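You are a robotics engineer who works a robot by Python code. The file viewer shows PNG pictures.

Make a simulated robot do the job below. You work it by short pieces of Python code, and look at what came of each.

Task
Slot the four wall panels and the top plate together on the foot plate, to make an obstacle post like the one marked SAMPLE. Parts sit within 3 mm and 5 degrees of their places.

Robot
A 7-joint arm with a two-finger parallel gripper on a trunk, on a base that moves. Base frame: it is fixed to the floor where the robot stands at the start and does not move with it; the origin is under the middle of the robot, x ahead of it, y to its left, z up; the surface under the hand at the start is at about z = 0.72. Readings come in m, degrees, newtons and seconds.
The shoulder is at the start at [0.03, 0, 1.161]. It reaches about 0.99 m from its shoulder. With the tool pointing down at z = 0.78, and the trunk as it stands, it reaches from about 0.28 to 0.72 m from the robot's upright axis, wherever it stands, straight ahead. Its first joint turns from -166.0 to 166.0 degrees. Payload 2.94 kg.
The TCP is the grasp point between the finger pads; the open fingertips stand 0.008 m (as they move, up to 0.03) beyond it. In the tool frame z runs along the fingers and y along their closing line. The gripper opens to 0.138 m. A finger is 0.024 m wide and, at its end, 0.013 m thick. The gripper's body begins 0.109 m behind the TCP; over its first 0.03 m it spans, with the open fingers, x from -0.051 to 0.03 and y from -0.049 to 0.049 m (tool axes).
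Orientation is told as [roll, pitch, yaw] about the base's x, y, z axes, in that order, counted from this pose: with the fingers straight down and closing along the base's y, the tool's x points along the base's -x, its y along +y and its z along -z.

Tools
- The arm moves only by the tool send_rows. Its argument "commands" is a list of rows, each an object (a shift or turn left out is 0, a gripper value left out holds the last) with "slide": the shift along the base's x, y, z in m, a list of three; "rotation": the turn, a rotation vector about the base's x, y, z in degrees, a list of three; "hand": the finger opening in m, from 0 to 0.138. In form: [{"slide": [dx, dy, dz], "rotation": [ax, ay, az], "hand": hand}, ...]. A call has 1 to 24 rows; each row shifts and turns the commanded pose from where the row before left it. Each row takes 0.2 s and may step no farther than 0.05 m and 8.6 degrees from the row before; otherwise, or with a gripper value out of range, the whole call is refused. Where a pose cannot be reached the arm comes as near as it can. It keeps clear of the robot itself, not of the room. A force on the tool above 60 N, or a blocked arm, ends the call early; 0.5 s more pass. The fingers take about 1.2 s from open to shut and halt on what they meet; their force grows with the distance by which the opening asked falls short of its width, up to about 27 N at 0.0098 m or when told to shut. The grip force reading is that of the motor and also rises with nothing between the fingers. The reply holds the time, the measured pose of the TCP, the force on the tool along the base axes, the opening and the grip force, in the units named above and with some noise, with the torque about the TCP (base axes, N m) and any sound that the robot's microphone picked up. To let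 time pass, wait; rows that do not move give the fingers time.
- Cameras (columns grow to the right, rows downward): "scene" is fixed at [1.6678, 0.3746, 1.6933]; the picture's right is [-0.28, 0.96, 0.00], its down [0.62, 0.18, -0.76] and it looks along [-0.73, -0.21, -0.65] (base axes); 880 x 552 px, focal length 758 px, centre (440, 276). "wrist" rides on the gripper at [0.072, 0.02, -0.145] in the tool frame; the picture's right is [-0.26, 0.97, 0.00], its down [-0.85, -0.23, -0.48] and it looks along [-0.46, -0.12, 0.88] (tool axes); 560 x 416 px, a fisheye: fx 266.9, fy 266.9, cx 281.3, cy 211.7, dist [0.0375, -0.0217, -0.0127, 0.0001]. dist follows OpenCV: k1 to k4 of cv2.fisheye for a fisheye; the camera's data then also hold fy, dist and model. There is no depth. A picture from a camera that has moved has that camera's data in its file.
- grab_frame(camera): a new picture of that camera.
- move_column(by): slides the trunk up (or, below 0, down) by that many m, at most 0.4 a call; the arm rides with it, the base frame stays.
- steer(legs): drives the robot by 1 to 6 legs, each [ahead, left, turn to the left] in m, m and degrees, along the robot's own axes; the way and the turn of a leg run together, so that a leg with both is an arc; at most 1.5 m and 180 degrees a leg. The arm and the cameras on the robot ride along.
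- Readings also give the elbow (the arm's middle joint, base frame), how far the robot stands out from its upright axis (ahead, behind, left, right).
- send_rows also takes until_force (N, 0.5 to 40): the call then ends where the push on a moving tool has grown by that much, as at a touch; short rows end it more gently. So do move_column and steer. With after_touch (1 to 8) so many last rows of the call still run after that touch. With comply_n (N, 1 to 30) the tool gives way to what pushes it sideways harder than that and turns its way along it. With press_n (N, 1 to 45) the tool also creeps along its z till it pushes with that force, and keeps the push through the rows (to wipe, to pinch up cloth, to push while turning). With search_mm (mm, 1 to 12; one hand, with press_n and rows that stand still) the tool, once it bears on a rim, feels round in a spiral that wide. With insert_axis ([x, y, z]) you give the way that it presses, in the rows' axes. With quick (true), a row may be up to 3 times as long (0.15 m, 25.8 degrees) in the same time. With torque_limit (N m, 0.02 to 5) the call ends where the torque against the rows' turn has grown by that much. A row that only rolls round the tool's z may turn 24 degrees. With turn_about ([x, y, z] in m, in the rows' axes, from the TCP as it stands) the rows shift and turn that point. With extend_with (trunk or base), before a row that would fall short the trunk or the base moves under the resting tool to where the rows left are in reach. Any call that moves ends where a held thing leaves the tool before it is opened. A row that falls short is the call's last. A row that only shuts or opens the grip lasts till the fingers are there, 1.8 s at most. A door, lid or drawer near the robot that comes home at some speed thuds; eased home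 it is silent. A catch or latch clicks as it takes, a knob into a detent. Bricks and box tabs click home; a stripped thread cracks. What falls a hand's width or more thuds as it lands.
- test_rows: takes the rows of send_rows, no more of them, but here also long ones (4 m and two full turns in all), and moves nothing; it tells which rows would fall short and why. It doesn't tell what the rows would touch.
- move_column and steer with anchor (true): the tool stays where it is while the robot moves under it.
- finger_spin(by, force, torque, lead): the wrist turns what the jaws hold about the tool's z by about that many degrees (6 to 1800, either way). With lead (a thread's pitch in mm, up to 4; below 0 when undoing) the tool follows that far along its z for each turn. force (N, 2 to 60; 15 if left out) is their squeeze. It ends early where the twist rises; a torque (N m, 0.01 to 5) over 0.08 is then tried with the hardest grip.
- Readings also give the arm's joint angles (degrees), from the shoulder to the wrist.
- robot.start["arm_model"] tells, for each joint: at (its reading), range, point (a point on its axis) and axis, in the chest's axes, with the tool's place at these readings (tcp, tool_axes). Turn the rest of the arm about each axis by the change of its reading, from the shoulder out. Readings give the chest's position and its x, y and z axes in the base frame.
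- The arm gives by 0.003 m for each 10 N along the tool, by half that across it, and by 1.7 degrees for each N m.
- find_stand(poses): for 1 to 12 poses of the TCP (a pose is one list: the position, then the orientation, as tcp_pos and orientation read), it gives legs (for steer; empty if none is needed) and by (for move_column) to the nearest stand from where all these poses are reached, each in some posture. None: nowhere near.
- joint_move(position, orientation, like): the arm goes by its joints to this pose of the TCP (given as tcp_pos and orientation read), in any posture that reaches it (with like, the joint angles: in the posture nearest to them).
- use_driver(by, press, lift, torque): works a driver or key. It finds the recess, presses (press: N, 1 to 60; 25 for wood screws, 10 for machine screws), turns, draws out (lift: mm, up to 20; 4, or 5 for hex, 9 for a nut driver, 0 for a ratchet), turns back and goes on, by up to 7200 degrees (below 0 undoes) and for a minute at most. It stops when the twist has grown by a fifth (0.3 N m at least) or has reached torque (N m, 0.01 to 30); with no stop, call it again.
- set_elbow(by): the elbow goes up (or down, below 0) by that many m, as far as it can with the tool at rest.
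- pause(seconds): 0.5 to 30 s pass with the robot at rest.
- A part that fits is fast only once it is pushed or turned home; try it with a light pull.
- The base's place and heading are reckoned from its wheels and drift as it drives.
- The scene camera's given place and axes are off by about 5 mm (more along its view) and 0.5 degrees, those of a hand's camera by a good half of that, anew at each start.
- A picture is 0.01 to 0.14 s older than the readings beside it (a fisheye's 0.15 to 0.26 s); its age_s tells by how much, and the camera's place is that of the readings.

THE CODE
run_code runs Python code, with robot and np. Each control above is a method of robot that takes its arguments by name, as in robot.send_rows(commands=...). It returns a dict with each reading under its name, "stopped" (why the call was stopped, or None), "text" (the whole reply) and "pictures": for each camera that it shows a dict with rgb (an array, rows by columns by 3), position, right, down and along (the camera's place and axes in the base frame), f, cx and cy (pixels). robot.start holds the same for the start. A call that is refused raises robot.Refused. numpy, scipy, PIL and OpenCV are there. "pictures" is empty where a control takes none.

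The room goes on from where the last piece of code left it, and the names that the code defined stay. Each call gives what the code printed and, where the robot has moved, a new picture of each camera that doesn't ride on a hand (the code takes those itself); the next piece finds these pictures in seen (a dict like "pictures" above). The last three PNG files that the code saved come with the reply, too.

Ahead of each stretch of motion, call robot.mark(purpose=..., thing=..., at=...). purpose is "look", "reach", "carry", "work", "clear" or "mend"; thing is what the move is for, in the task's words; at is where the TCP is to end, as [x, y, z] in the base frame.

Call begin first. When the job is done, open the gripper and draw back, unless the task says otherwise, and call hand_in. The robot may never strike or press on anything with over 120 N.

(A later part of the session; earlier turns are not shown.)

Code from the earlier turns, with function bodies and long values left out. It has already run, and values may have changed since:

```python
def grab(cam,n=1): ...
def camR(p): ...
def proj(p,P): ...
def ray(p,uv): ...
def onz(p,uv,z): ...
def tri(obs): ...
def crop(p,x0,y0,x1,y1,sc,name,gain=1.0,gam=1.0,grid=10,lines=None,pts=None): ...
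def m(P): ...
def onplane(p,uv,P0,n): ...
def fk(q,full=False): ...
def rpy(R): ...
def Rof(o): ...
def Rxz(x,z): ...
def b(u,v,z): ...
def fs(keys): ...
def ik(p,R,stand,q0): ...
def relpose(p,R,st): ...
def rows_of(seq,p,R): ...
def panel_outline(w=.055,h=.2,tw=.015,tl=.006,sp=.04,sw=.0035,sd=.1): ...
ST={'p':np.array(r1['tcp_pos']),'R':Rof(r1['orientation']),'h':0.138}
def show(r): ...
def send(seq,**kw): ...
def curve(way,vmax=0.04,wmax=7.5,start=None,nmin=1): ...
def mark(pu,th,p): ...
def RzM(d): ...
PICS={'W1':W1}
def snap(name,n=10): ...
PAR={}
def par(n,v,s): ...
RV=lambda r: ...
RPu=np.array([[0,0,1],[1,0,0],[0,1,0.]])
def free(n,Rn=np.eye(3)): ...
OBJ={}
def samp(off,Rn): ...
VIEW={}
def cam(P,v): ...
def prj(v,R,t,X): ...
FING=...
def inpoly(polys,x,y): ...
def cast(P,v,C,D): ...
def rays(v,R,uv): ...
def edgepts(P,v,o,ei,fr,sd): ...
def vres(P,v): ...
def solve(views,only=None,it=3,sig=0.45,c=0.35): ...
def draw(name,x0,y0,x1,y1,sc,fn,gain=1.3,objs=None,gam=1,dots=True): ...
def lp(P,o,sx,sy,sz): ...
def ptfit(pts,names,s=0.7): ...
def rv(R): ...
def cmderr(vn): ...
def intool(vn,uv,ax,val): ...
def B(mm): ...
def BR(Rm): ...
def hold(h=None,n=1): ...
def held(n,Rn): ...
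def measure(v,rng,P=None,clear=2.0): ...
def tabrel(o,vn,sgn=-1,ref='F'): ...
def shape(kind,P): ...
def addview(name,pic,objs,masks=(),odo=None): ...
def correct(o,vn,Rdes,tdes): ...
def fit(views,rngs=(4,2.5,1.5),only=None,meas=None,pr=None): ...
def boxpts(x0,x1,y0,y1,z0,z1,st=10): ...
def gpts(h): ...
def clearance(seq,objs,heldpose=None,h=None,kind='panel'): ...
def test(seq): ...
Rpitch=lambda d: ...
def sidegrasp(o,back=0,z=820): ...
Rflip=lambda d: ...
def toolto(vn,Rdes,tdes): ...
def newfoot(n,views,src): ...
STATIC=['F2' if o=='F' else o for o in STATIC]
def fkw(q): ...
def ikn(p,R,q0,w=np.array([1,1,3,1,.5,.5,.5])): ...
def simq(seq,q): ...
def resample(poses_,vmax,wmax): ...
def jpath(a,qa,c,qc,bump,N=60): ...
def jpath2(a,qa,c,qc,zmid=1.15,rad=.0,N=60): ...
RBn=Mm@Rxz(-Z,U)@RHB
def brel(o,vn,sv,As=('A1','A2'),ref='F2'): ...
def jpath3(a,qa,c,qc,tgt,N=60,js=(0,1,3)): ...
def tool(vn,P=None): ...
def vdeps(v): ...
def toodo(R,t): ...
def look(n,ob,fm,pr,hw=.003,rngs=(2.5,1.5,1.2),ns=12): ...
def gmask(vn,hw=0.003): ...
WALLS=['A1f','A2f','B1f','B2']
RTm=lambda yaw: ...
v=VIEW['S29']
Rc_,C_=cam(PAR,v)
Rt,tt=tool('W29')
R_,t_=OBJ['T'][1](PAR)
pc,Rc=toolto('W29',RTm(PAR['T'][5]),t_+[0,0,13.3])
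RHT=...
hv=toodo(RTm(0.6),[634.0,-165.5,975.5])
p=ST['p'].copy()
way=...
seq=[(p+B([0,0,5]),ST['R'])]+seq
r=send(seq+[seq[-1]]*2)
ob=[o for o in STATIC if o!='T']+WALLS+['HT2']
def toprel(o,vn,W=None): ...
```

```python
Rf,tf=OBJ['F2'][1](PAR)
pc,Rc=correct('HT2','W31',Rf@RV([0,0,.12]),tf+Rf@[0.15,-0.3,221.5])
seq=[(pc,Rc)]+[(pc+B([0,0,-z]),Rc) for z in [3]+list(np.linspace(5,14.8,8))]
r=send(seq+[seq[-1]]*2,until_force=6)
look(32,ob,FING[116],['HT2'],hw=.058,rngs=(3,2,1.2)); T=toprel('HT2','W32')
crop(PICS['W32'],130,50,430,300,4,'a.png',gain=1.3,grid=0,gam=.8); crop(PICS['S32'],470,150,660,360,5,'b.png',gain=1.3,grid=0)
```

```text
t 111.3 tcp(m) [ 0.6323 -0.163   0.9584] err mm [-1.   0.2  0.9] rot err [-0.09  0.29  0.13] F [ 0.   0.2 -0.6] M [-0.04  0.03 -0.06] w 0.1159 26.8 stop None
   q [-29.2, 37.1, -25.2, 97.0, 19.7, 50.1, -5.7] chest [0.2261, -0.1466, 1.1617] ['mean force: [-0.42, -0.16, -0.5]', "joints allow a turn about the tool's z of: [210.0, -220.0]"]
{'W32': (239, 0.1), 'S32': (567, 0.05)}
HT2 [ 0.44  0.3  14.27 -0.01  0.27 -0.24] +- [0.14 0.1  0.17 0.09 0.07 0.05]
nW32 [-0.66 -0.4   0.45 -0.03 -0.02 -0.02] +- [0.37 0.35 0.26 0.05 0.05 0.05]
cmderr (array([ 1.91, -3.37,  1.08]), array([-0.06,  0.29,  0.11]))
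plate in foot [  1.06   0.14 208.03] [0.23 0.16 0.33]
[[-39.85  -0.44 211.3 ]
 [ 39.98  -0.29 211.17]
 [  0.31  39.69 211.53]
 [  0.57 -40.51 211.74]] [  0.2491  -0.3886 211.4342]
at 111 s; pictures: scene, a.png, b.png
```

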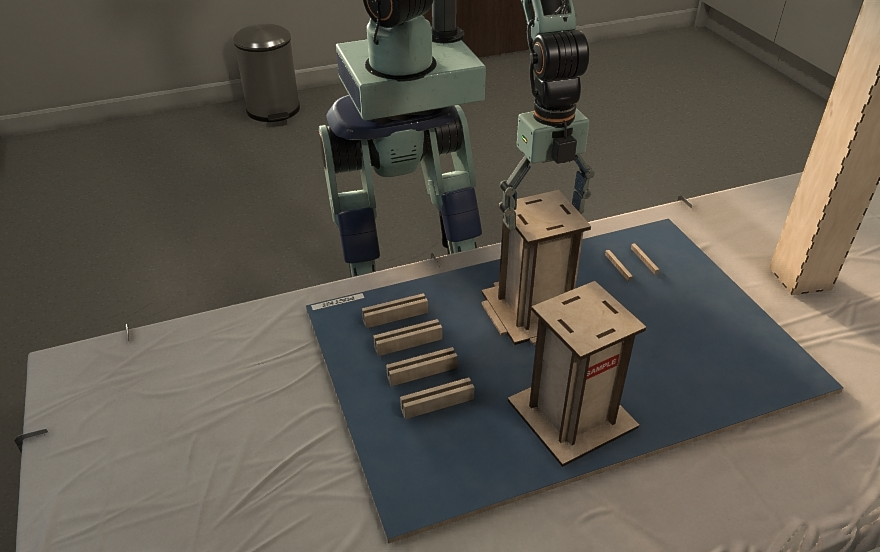

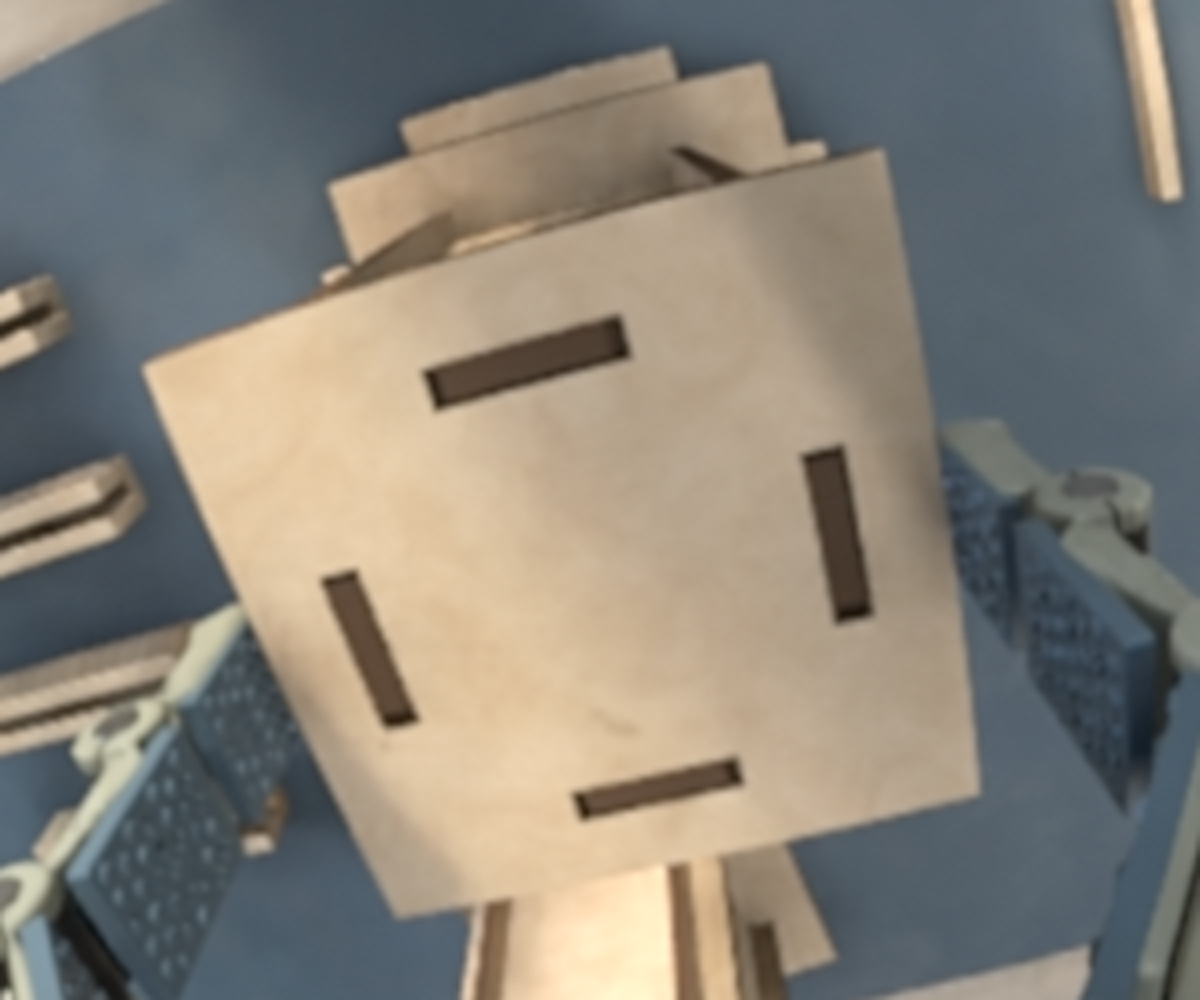

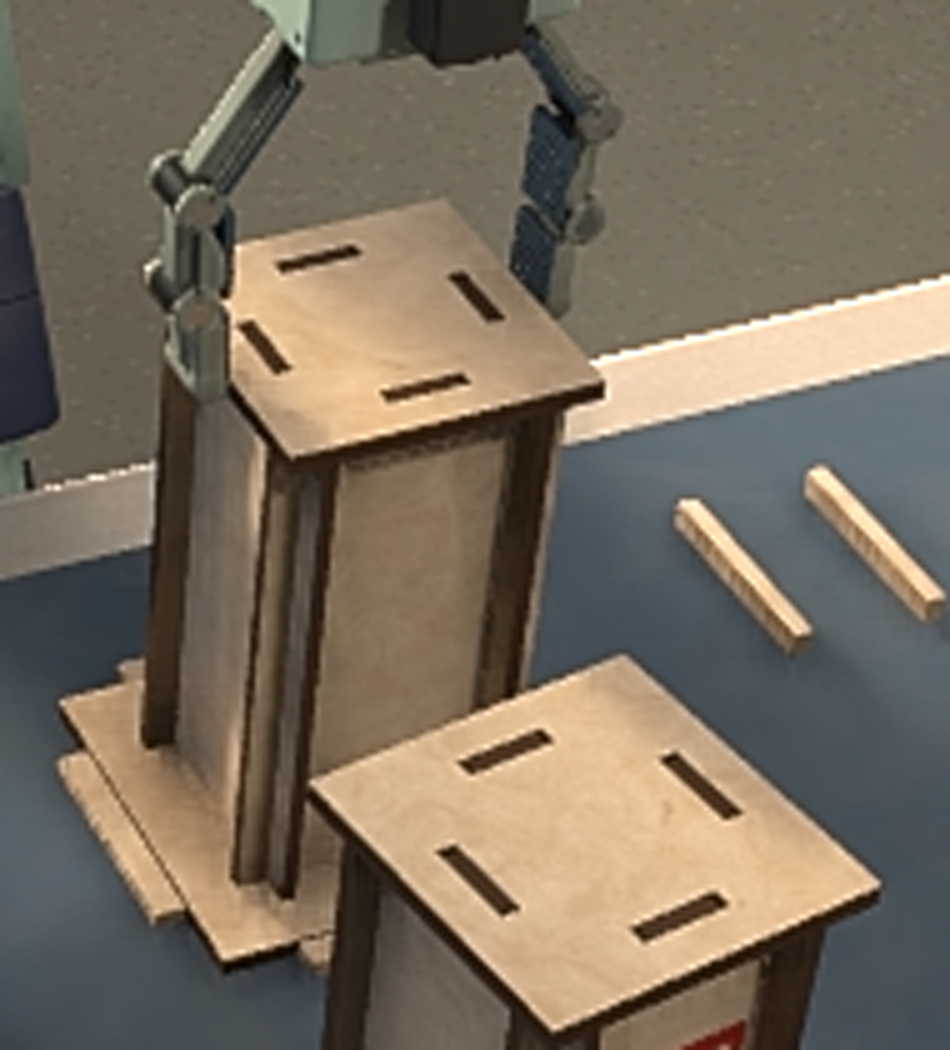

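```python
p=ST['p'].copy()
mark('work','top plate',p+B([0,0,-1]))
r=send([(p+B([-.5,0,-z]),ST['R']) for z in (1.5,3.2,3.2,3.2)])
if r['mean force'][2]>2:
    up=p+B([-60,0,100])
    mark('clear','top plate',up)
    q=p+B([-.5,0,-.3])
    r=send([(q,ST['R']),(q,ST['R'],0.138)]+curve([(q+B([0,0,35]),ST['R']),(up,ST['R'])],vmax=.028,start=(q,ST['R'],.138))+[(up,ST['R'])]*2)
    par('TF',[634.3,-166.5,944,0,0,.6],[2,2,2,1,1,1]); OBJ['TF']=('top',free('TF'),['TF'])
    WF=[]
    for w,Rn in zip(WALLS,(RPu,RPu,RBn,RBn)):
        par(w+'z',PAR[w],[1,1,1,.3,.3,1]); OBJ[w+'z']=('panel',free(w+'z',Rn),[w+'z']); WF.append(w+'z')
    ob=[o for o in STATIC if o!='T']+WF+['TF']
    look(33,ob,FING[138],['TF','F2','SM','dim2']+WF,hw=.069,rngs=(4,2,1.2)); T=toprel('TF','W33',WF)
    crop(PICS['W33'],0,0,560,416,2,'a.png',gain=1.2,grid=0); crop(PICS['S33'],460,170,680,480,4,'b.png',gain=1.3,grid=0)
```

```text
t 112.2 tcp(m) [ 0.6318 -0.1629  0.9581] err mm [-1.1  0.2  3.8] rot err [-0.39  0.09  0.12] F [ 0.7 -0.1  5.5] M [-0.12 -0.06  0.03] w 0.1159 27.1 stop None
   q [-29.4, 37.1, -25.2, 97.2, 19.5, 49.8, -5.5] chest [0.2258, -0.147, 1.1617] ['mean force: [0.63, -0.55, 5.94]', "joints allow a turn about the tool's z of: [210.0, -220.0]"]
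t 114.8 tcp(m) [ 0.572  -0.1635  1.0583] err mm [-1.3 -0.3  0.8] rot err [ 0.11 -0.21  0.13] F [-0.7 -0.2 -0.5] M [ 0.02 -0.01  0.05] w 0.1378 0.0 stop None
   q [-35.4, 19.8, -28.5, 105.3, 11.6, 57.0, 0.6] chest [0.2261, -0.1466, 1.1616] ['mean force: [-0.26, -0.11, 0.36]', "joints allow a turn about the tool's z of: [210.0, -190.0]"]
{'W33': (313, 0.09), 'S33': (599, 0.05)}
TF [ 634.23 -165.99  943.94   -0.03   -0.01    0.74] +- [0.22 0.19 0.2  0.15 0.11 0.09]
F2 [ 633.71 -166.29  735.89    0.01    0.02    0.4 ] +- [0.14 0.16 0.3  0.03 0.03 0.06]
SM [ 884.91 -218.5     9.48] +- [0.15 0.14 0.02]
dim2 [100.29   7.59 208.17   7.78] +- [0.1  0.13 0.09 0.04]
A1fz [ 594.05 -166.97  839.56    0.04   -0.09    0.28] +- [0.62 0.46 0.96 0.26 0.26 0.96]
A2fz [ 673.64 -166.22  839.43    0.06    0.06    0.09] +- []
B1fz [ 633.91 -126.55  839.8     0.     -0.07    0.96] +- [0.91 0.36 1.   0.2  0.29 0.5 ]
B2z [ 634.71 -206.74  840.     -0.08    0.01    0.62] +- [0.84 0.58 1.   0.18 0.26 0.27]
nW33 [ 1.06  0.46  0.06  0.06 -0.06  0.04] +- [0.39 0.36 0.29 0.05 0.06 0.05]
cmderr (array([ 0.84, -3.4 ,  0.23]), array([ 0.16, -0.29,  0.09]))
plate in foot [  0.46   0.34 207.68] [-0.05 -0.02  0.34]
[[-39.89  -0.42 211.29]
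 [ 39.98  -0.27 211.17]
 [  0.27  39.79 211.53]
 [  0.69 -40.26 211.74]] [  0.2633  -0.2901 211.4321]
at 115 s; pictures: scene, a.png, b.png
```

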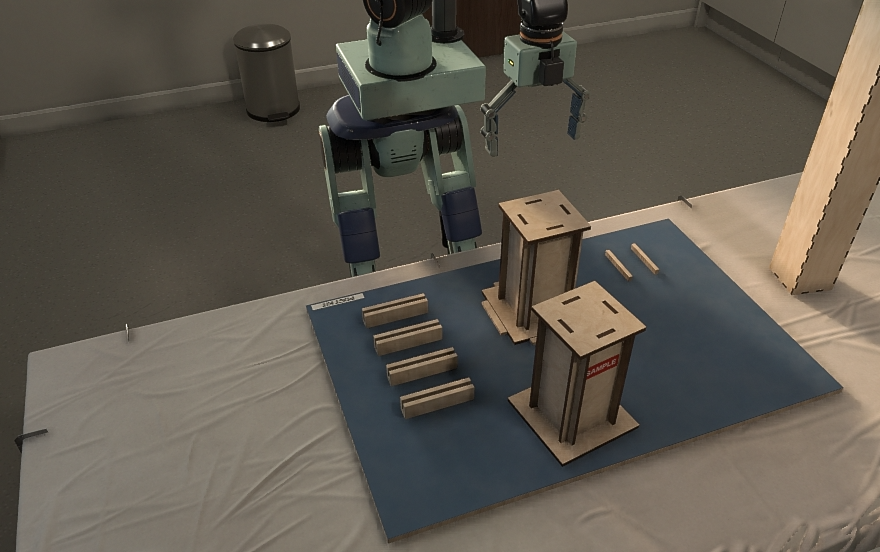

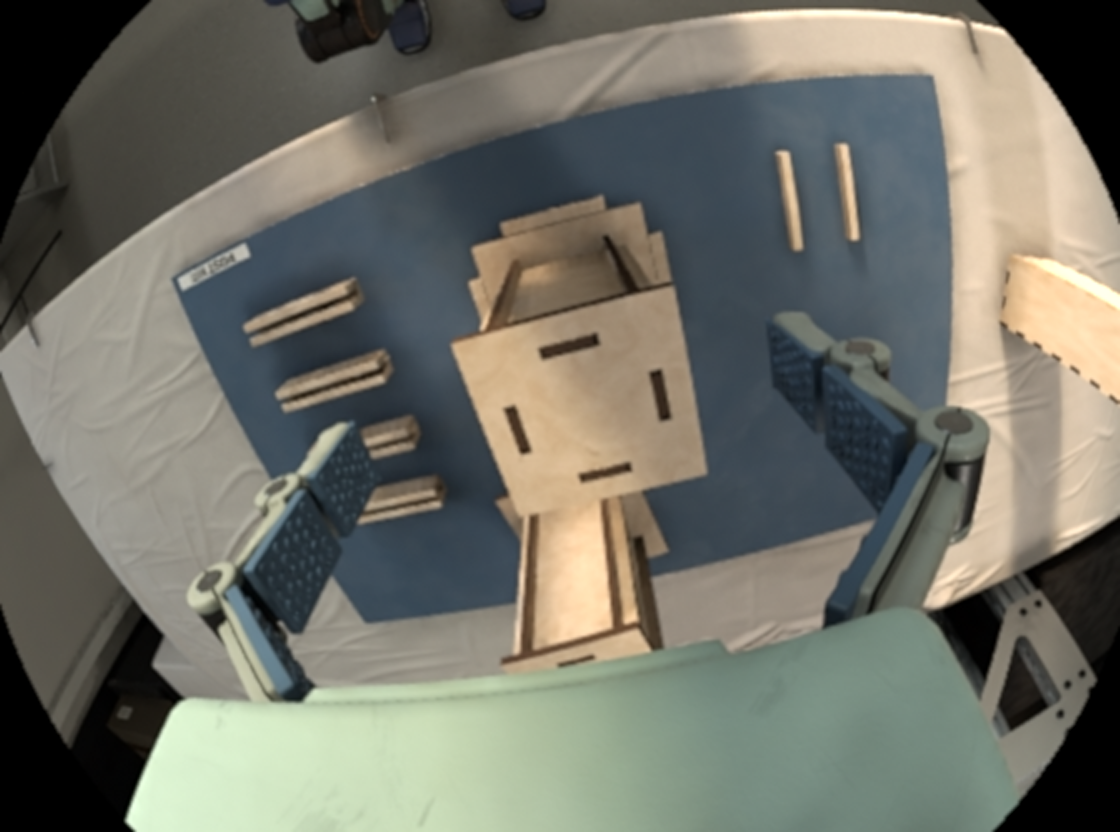

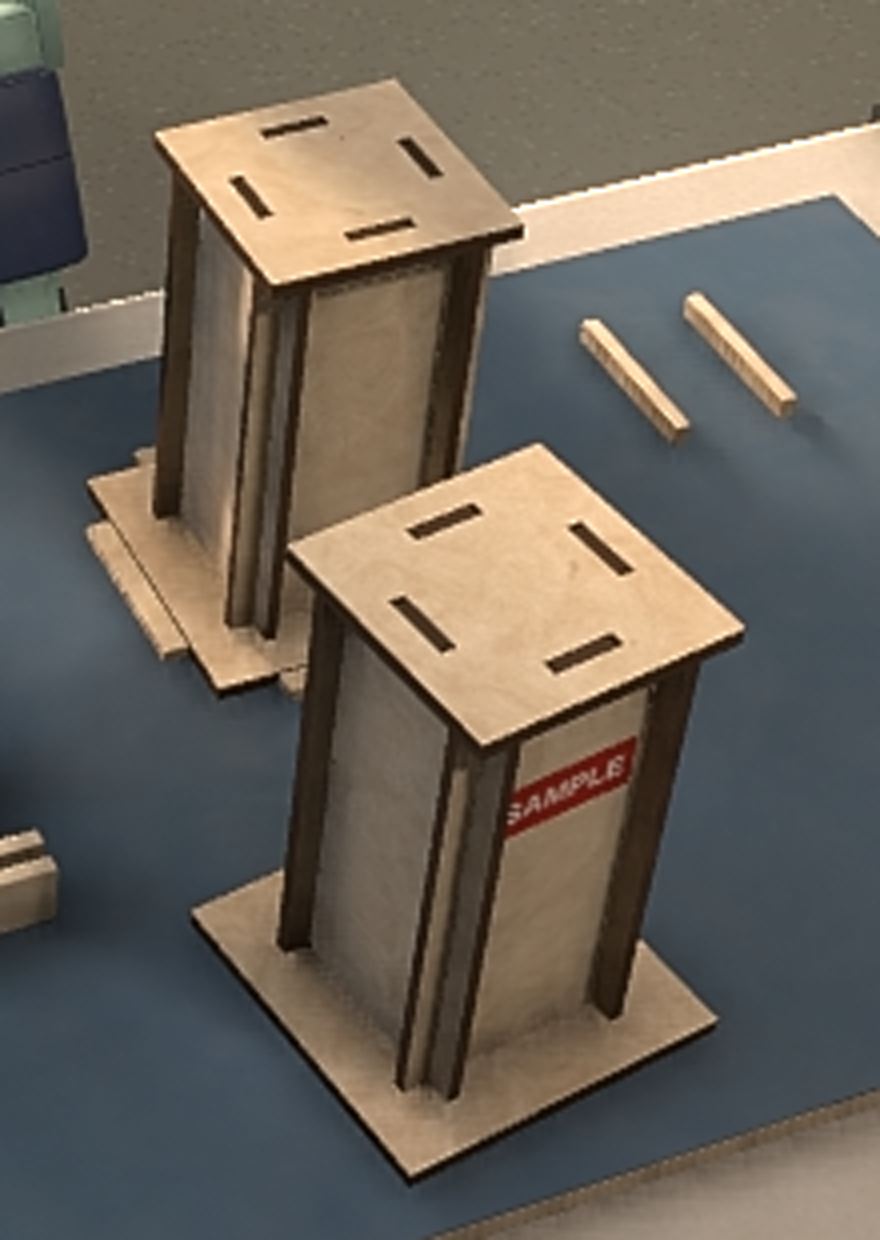

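Request:
hand_in()

```text
Handed in.
```

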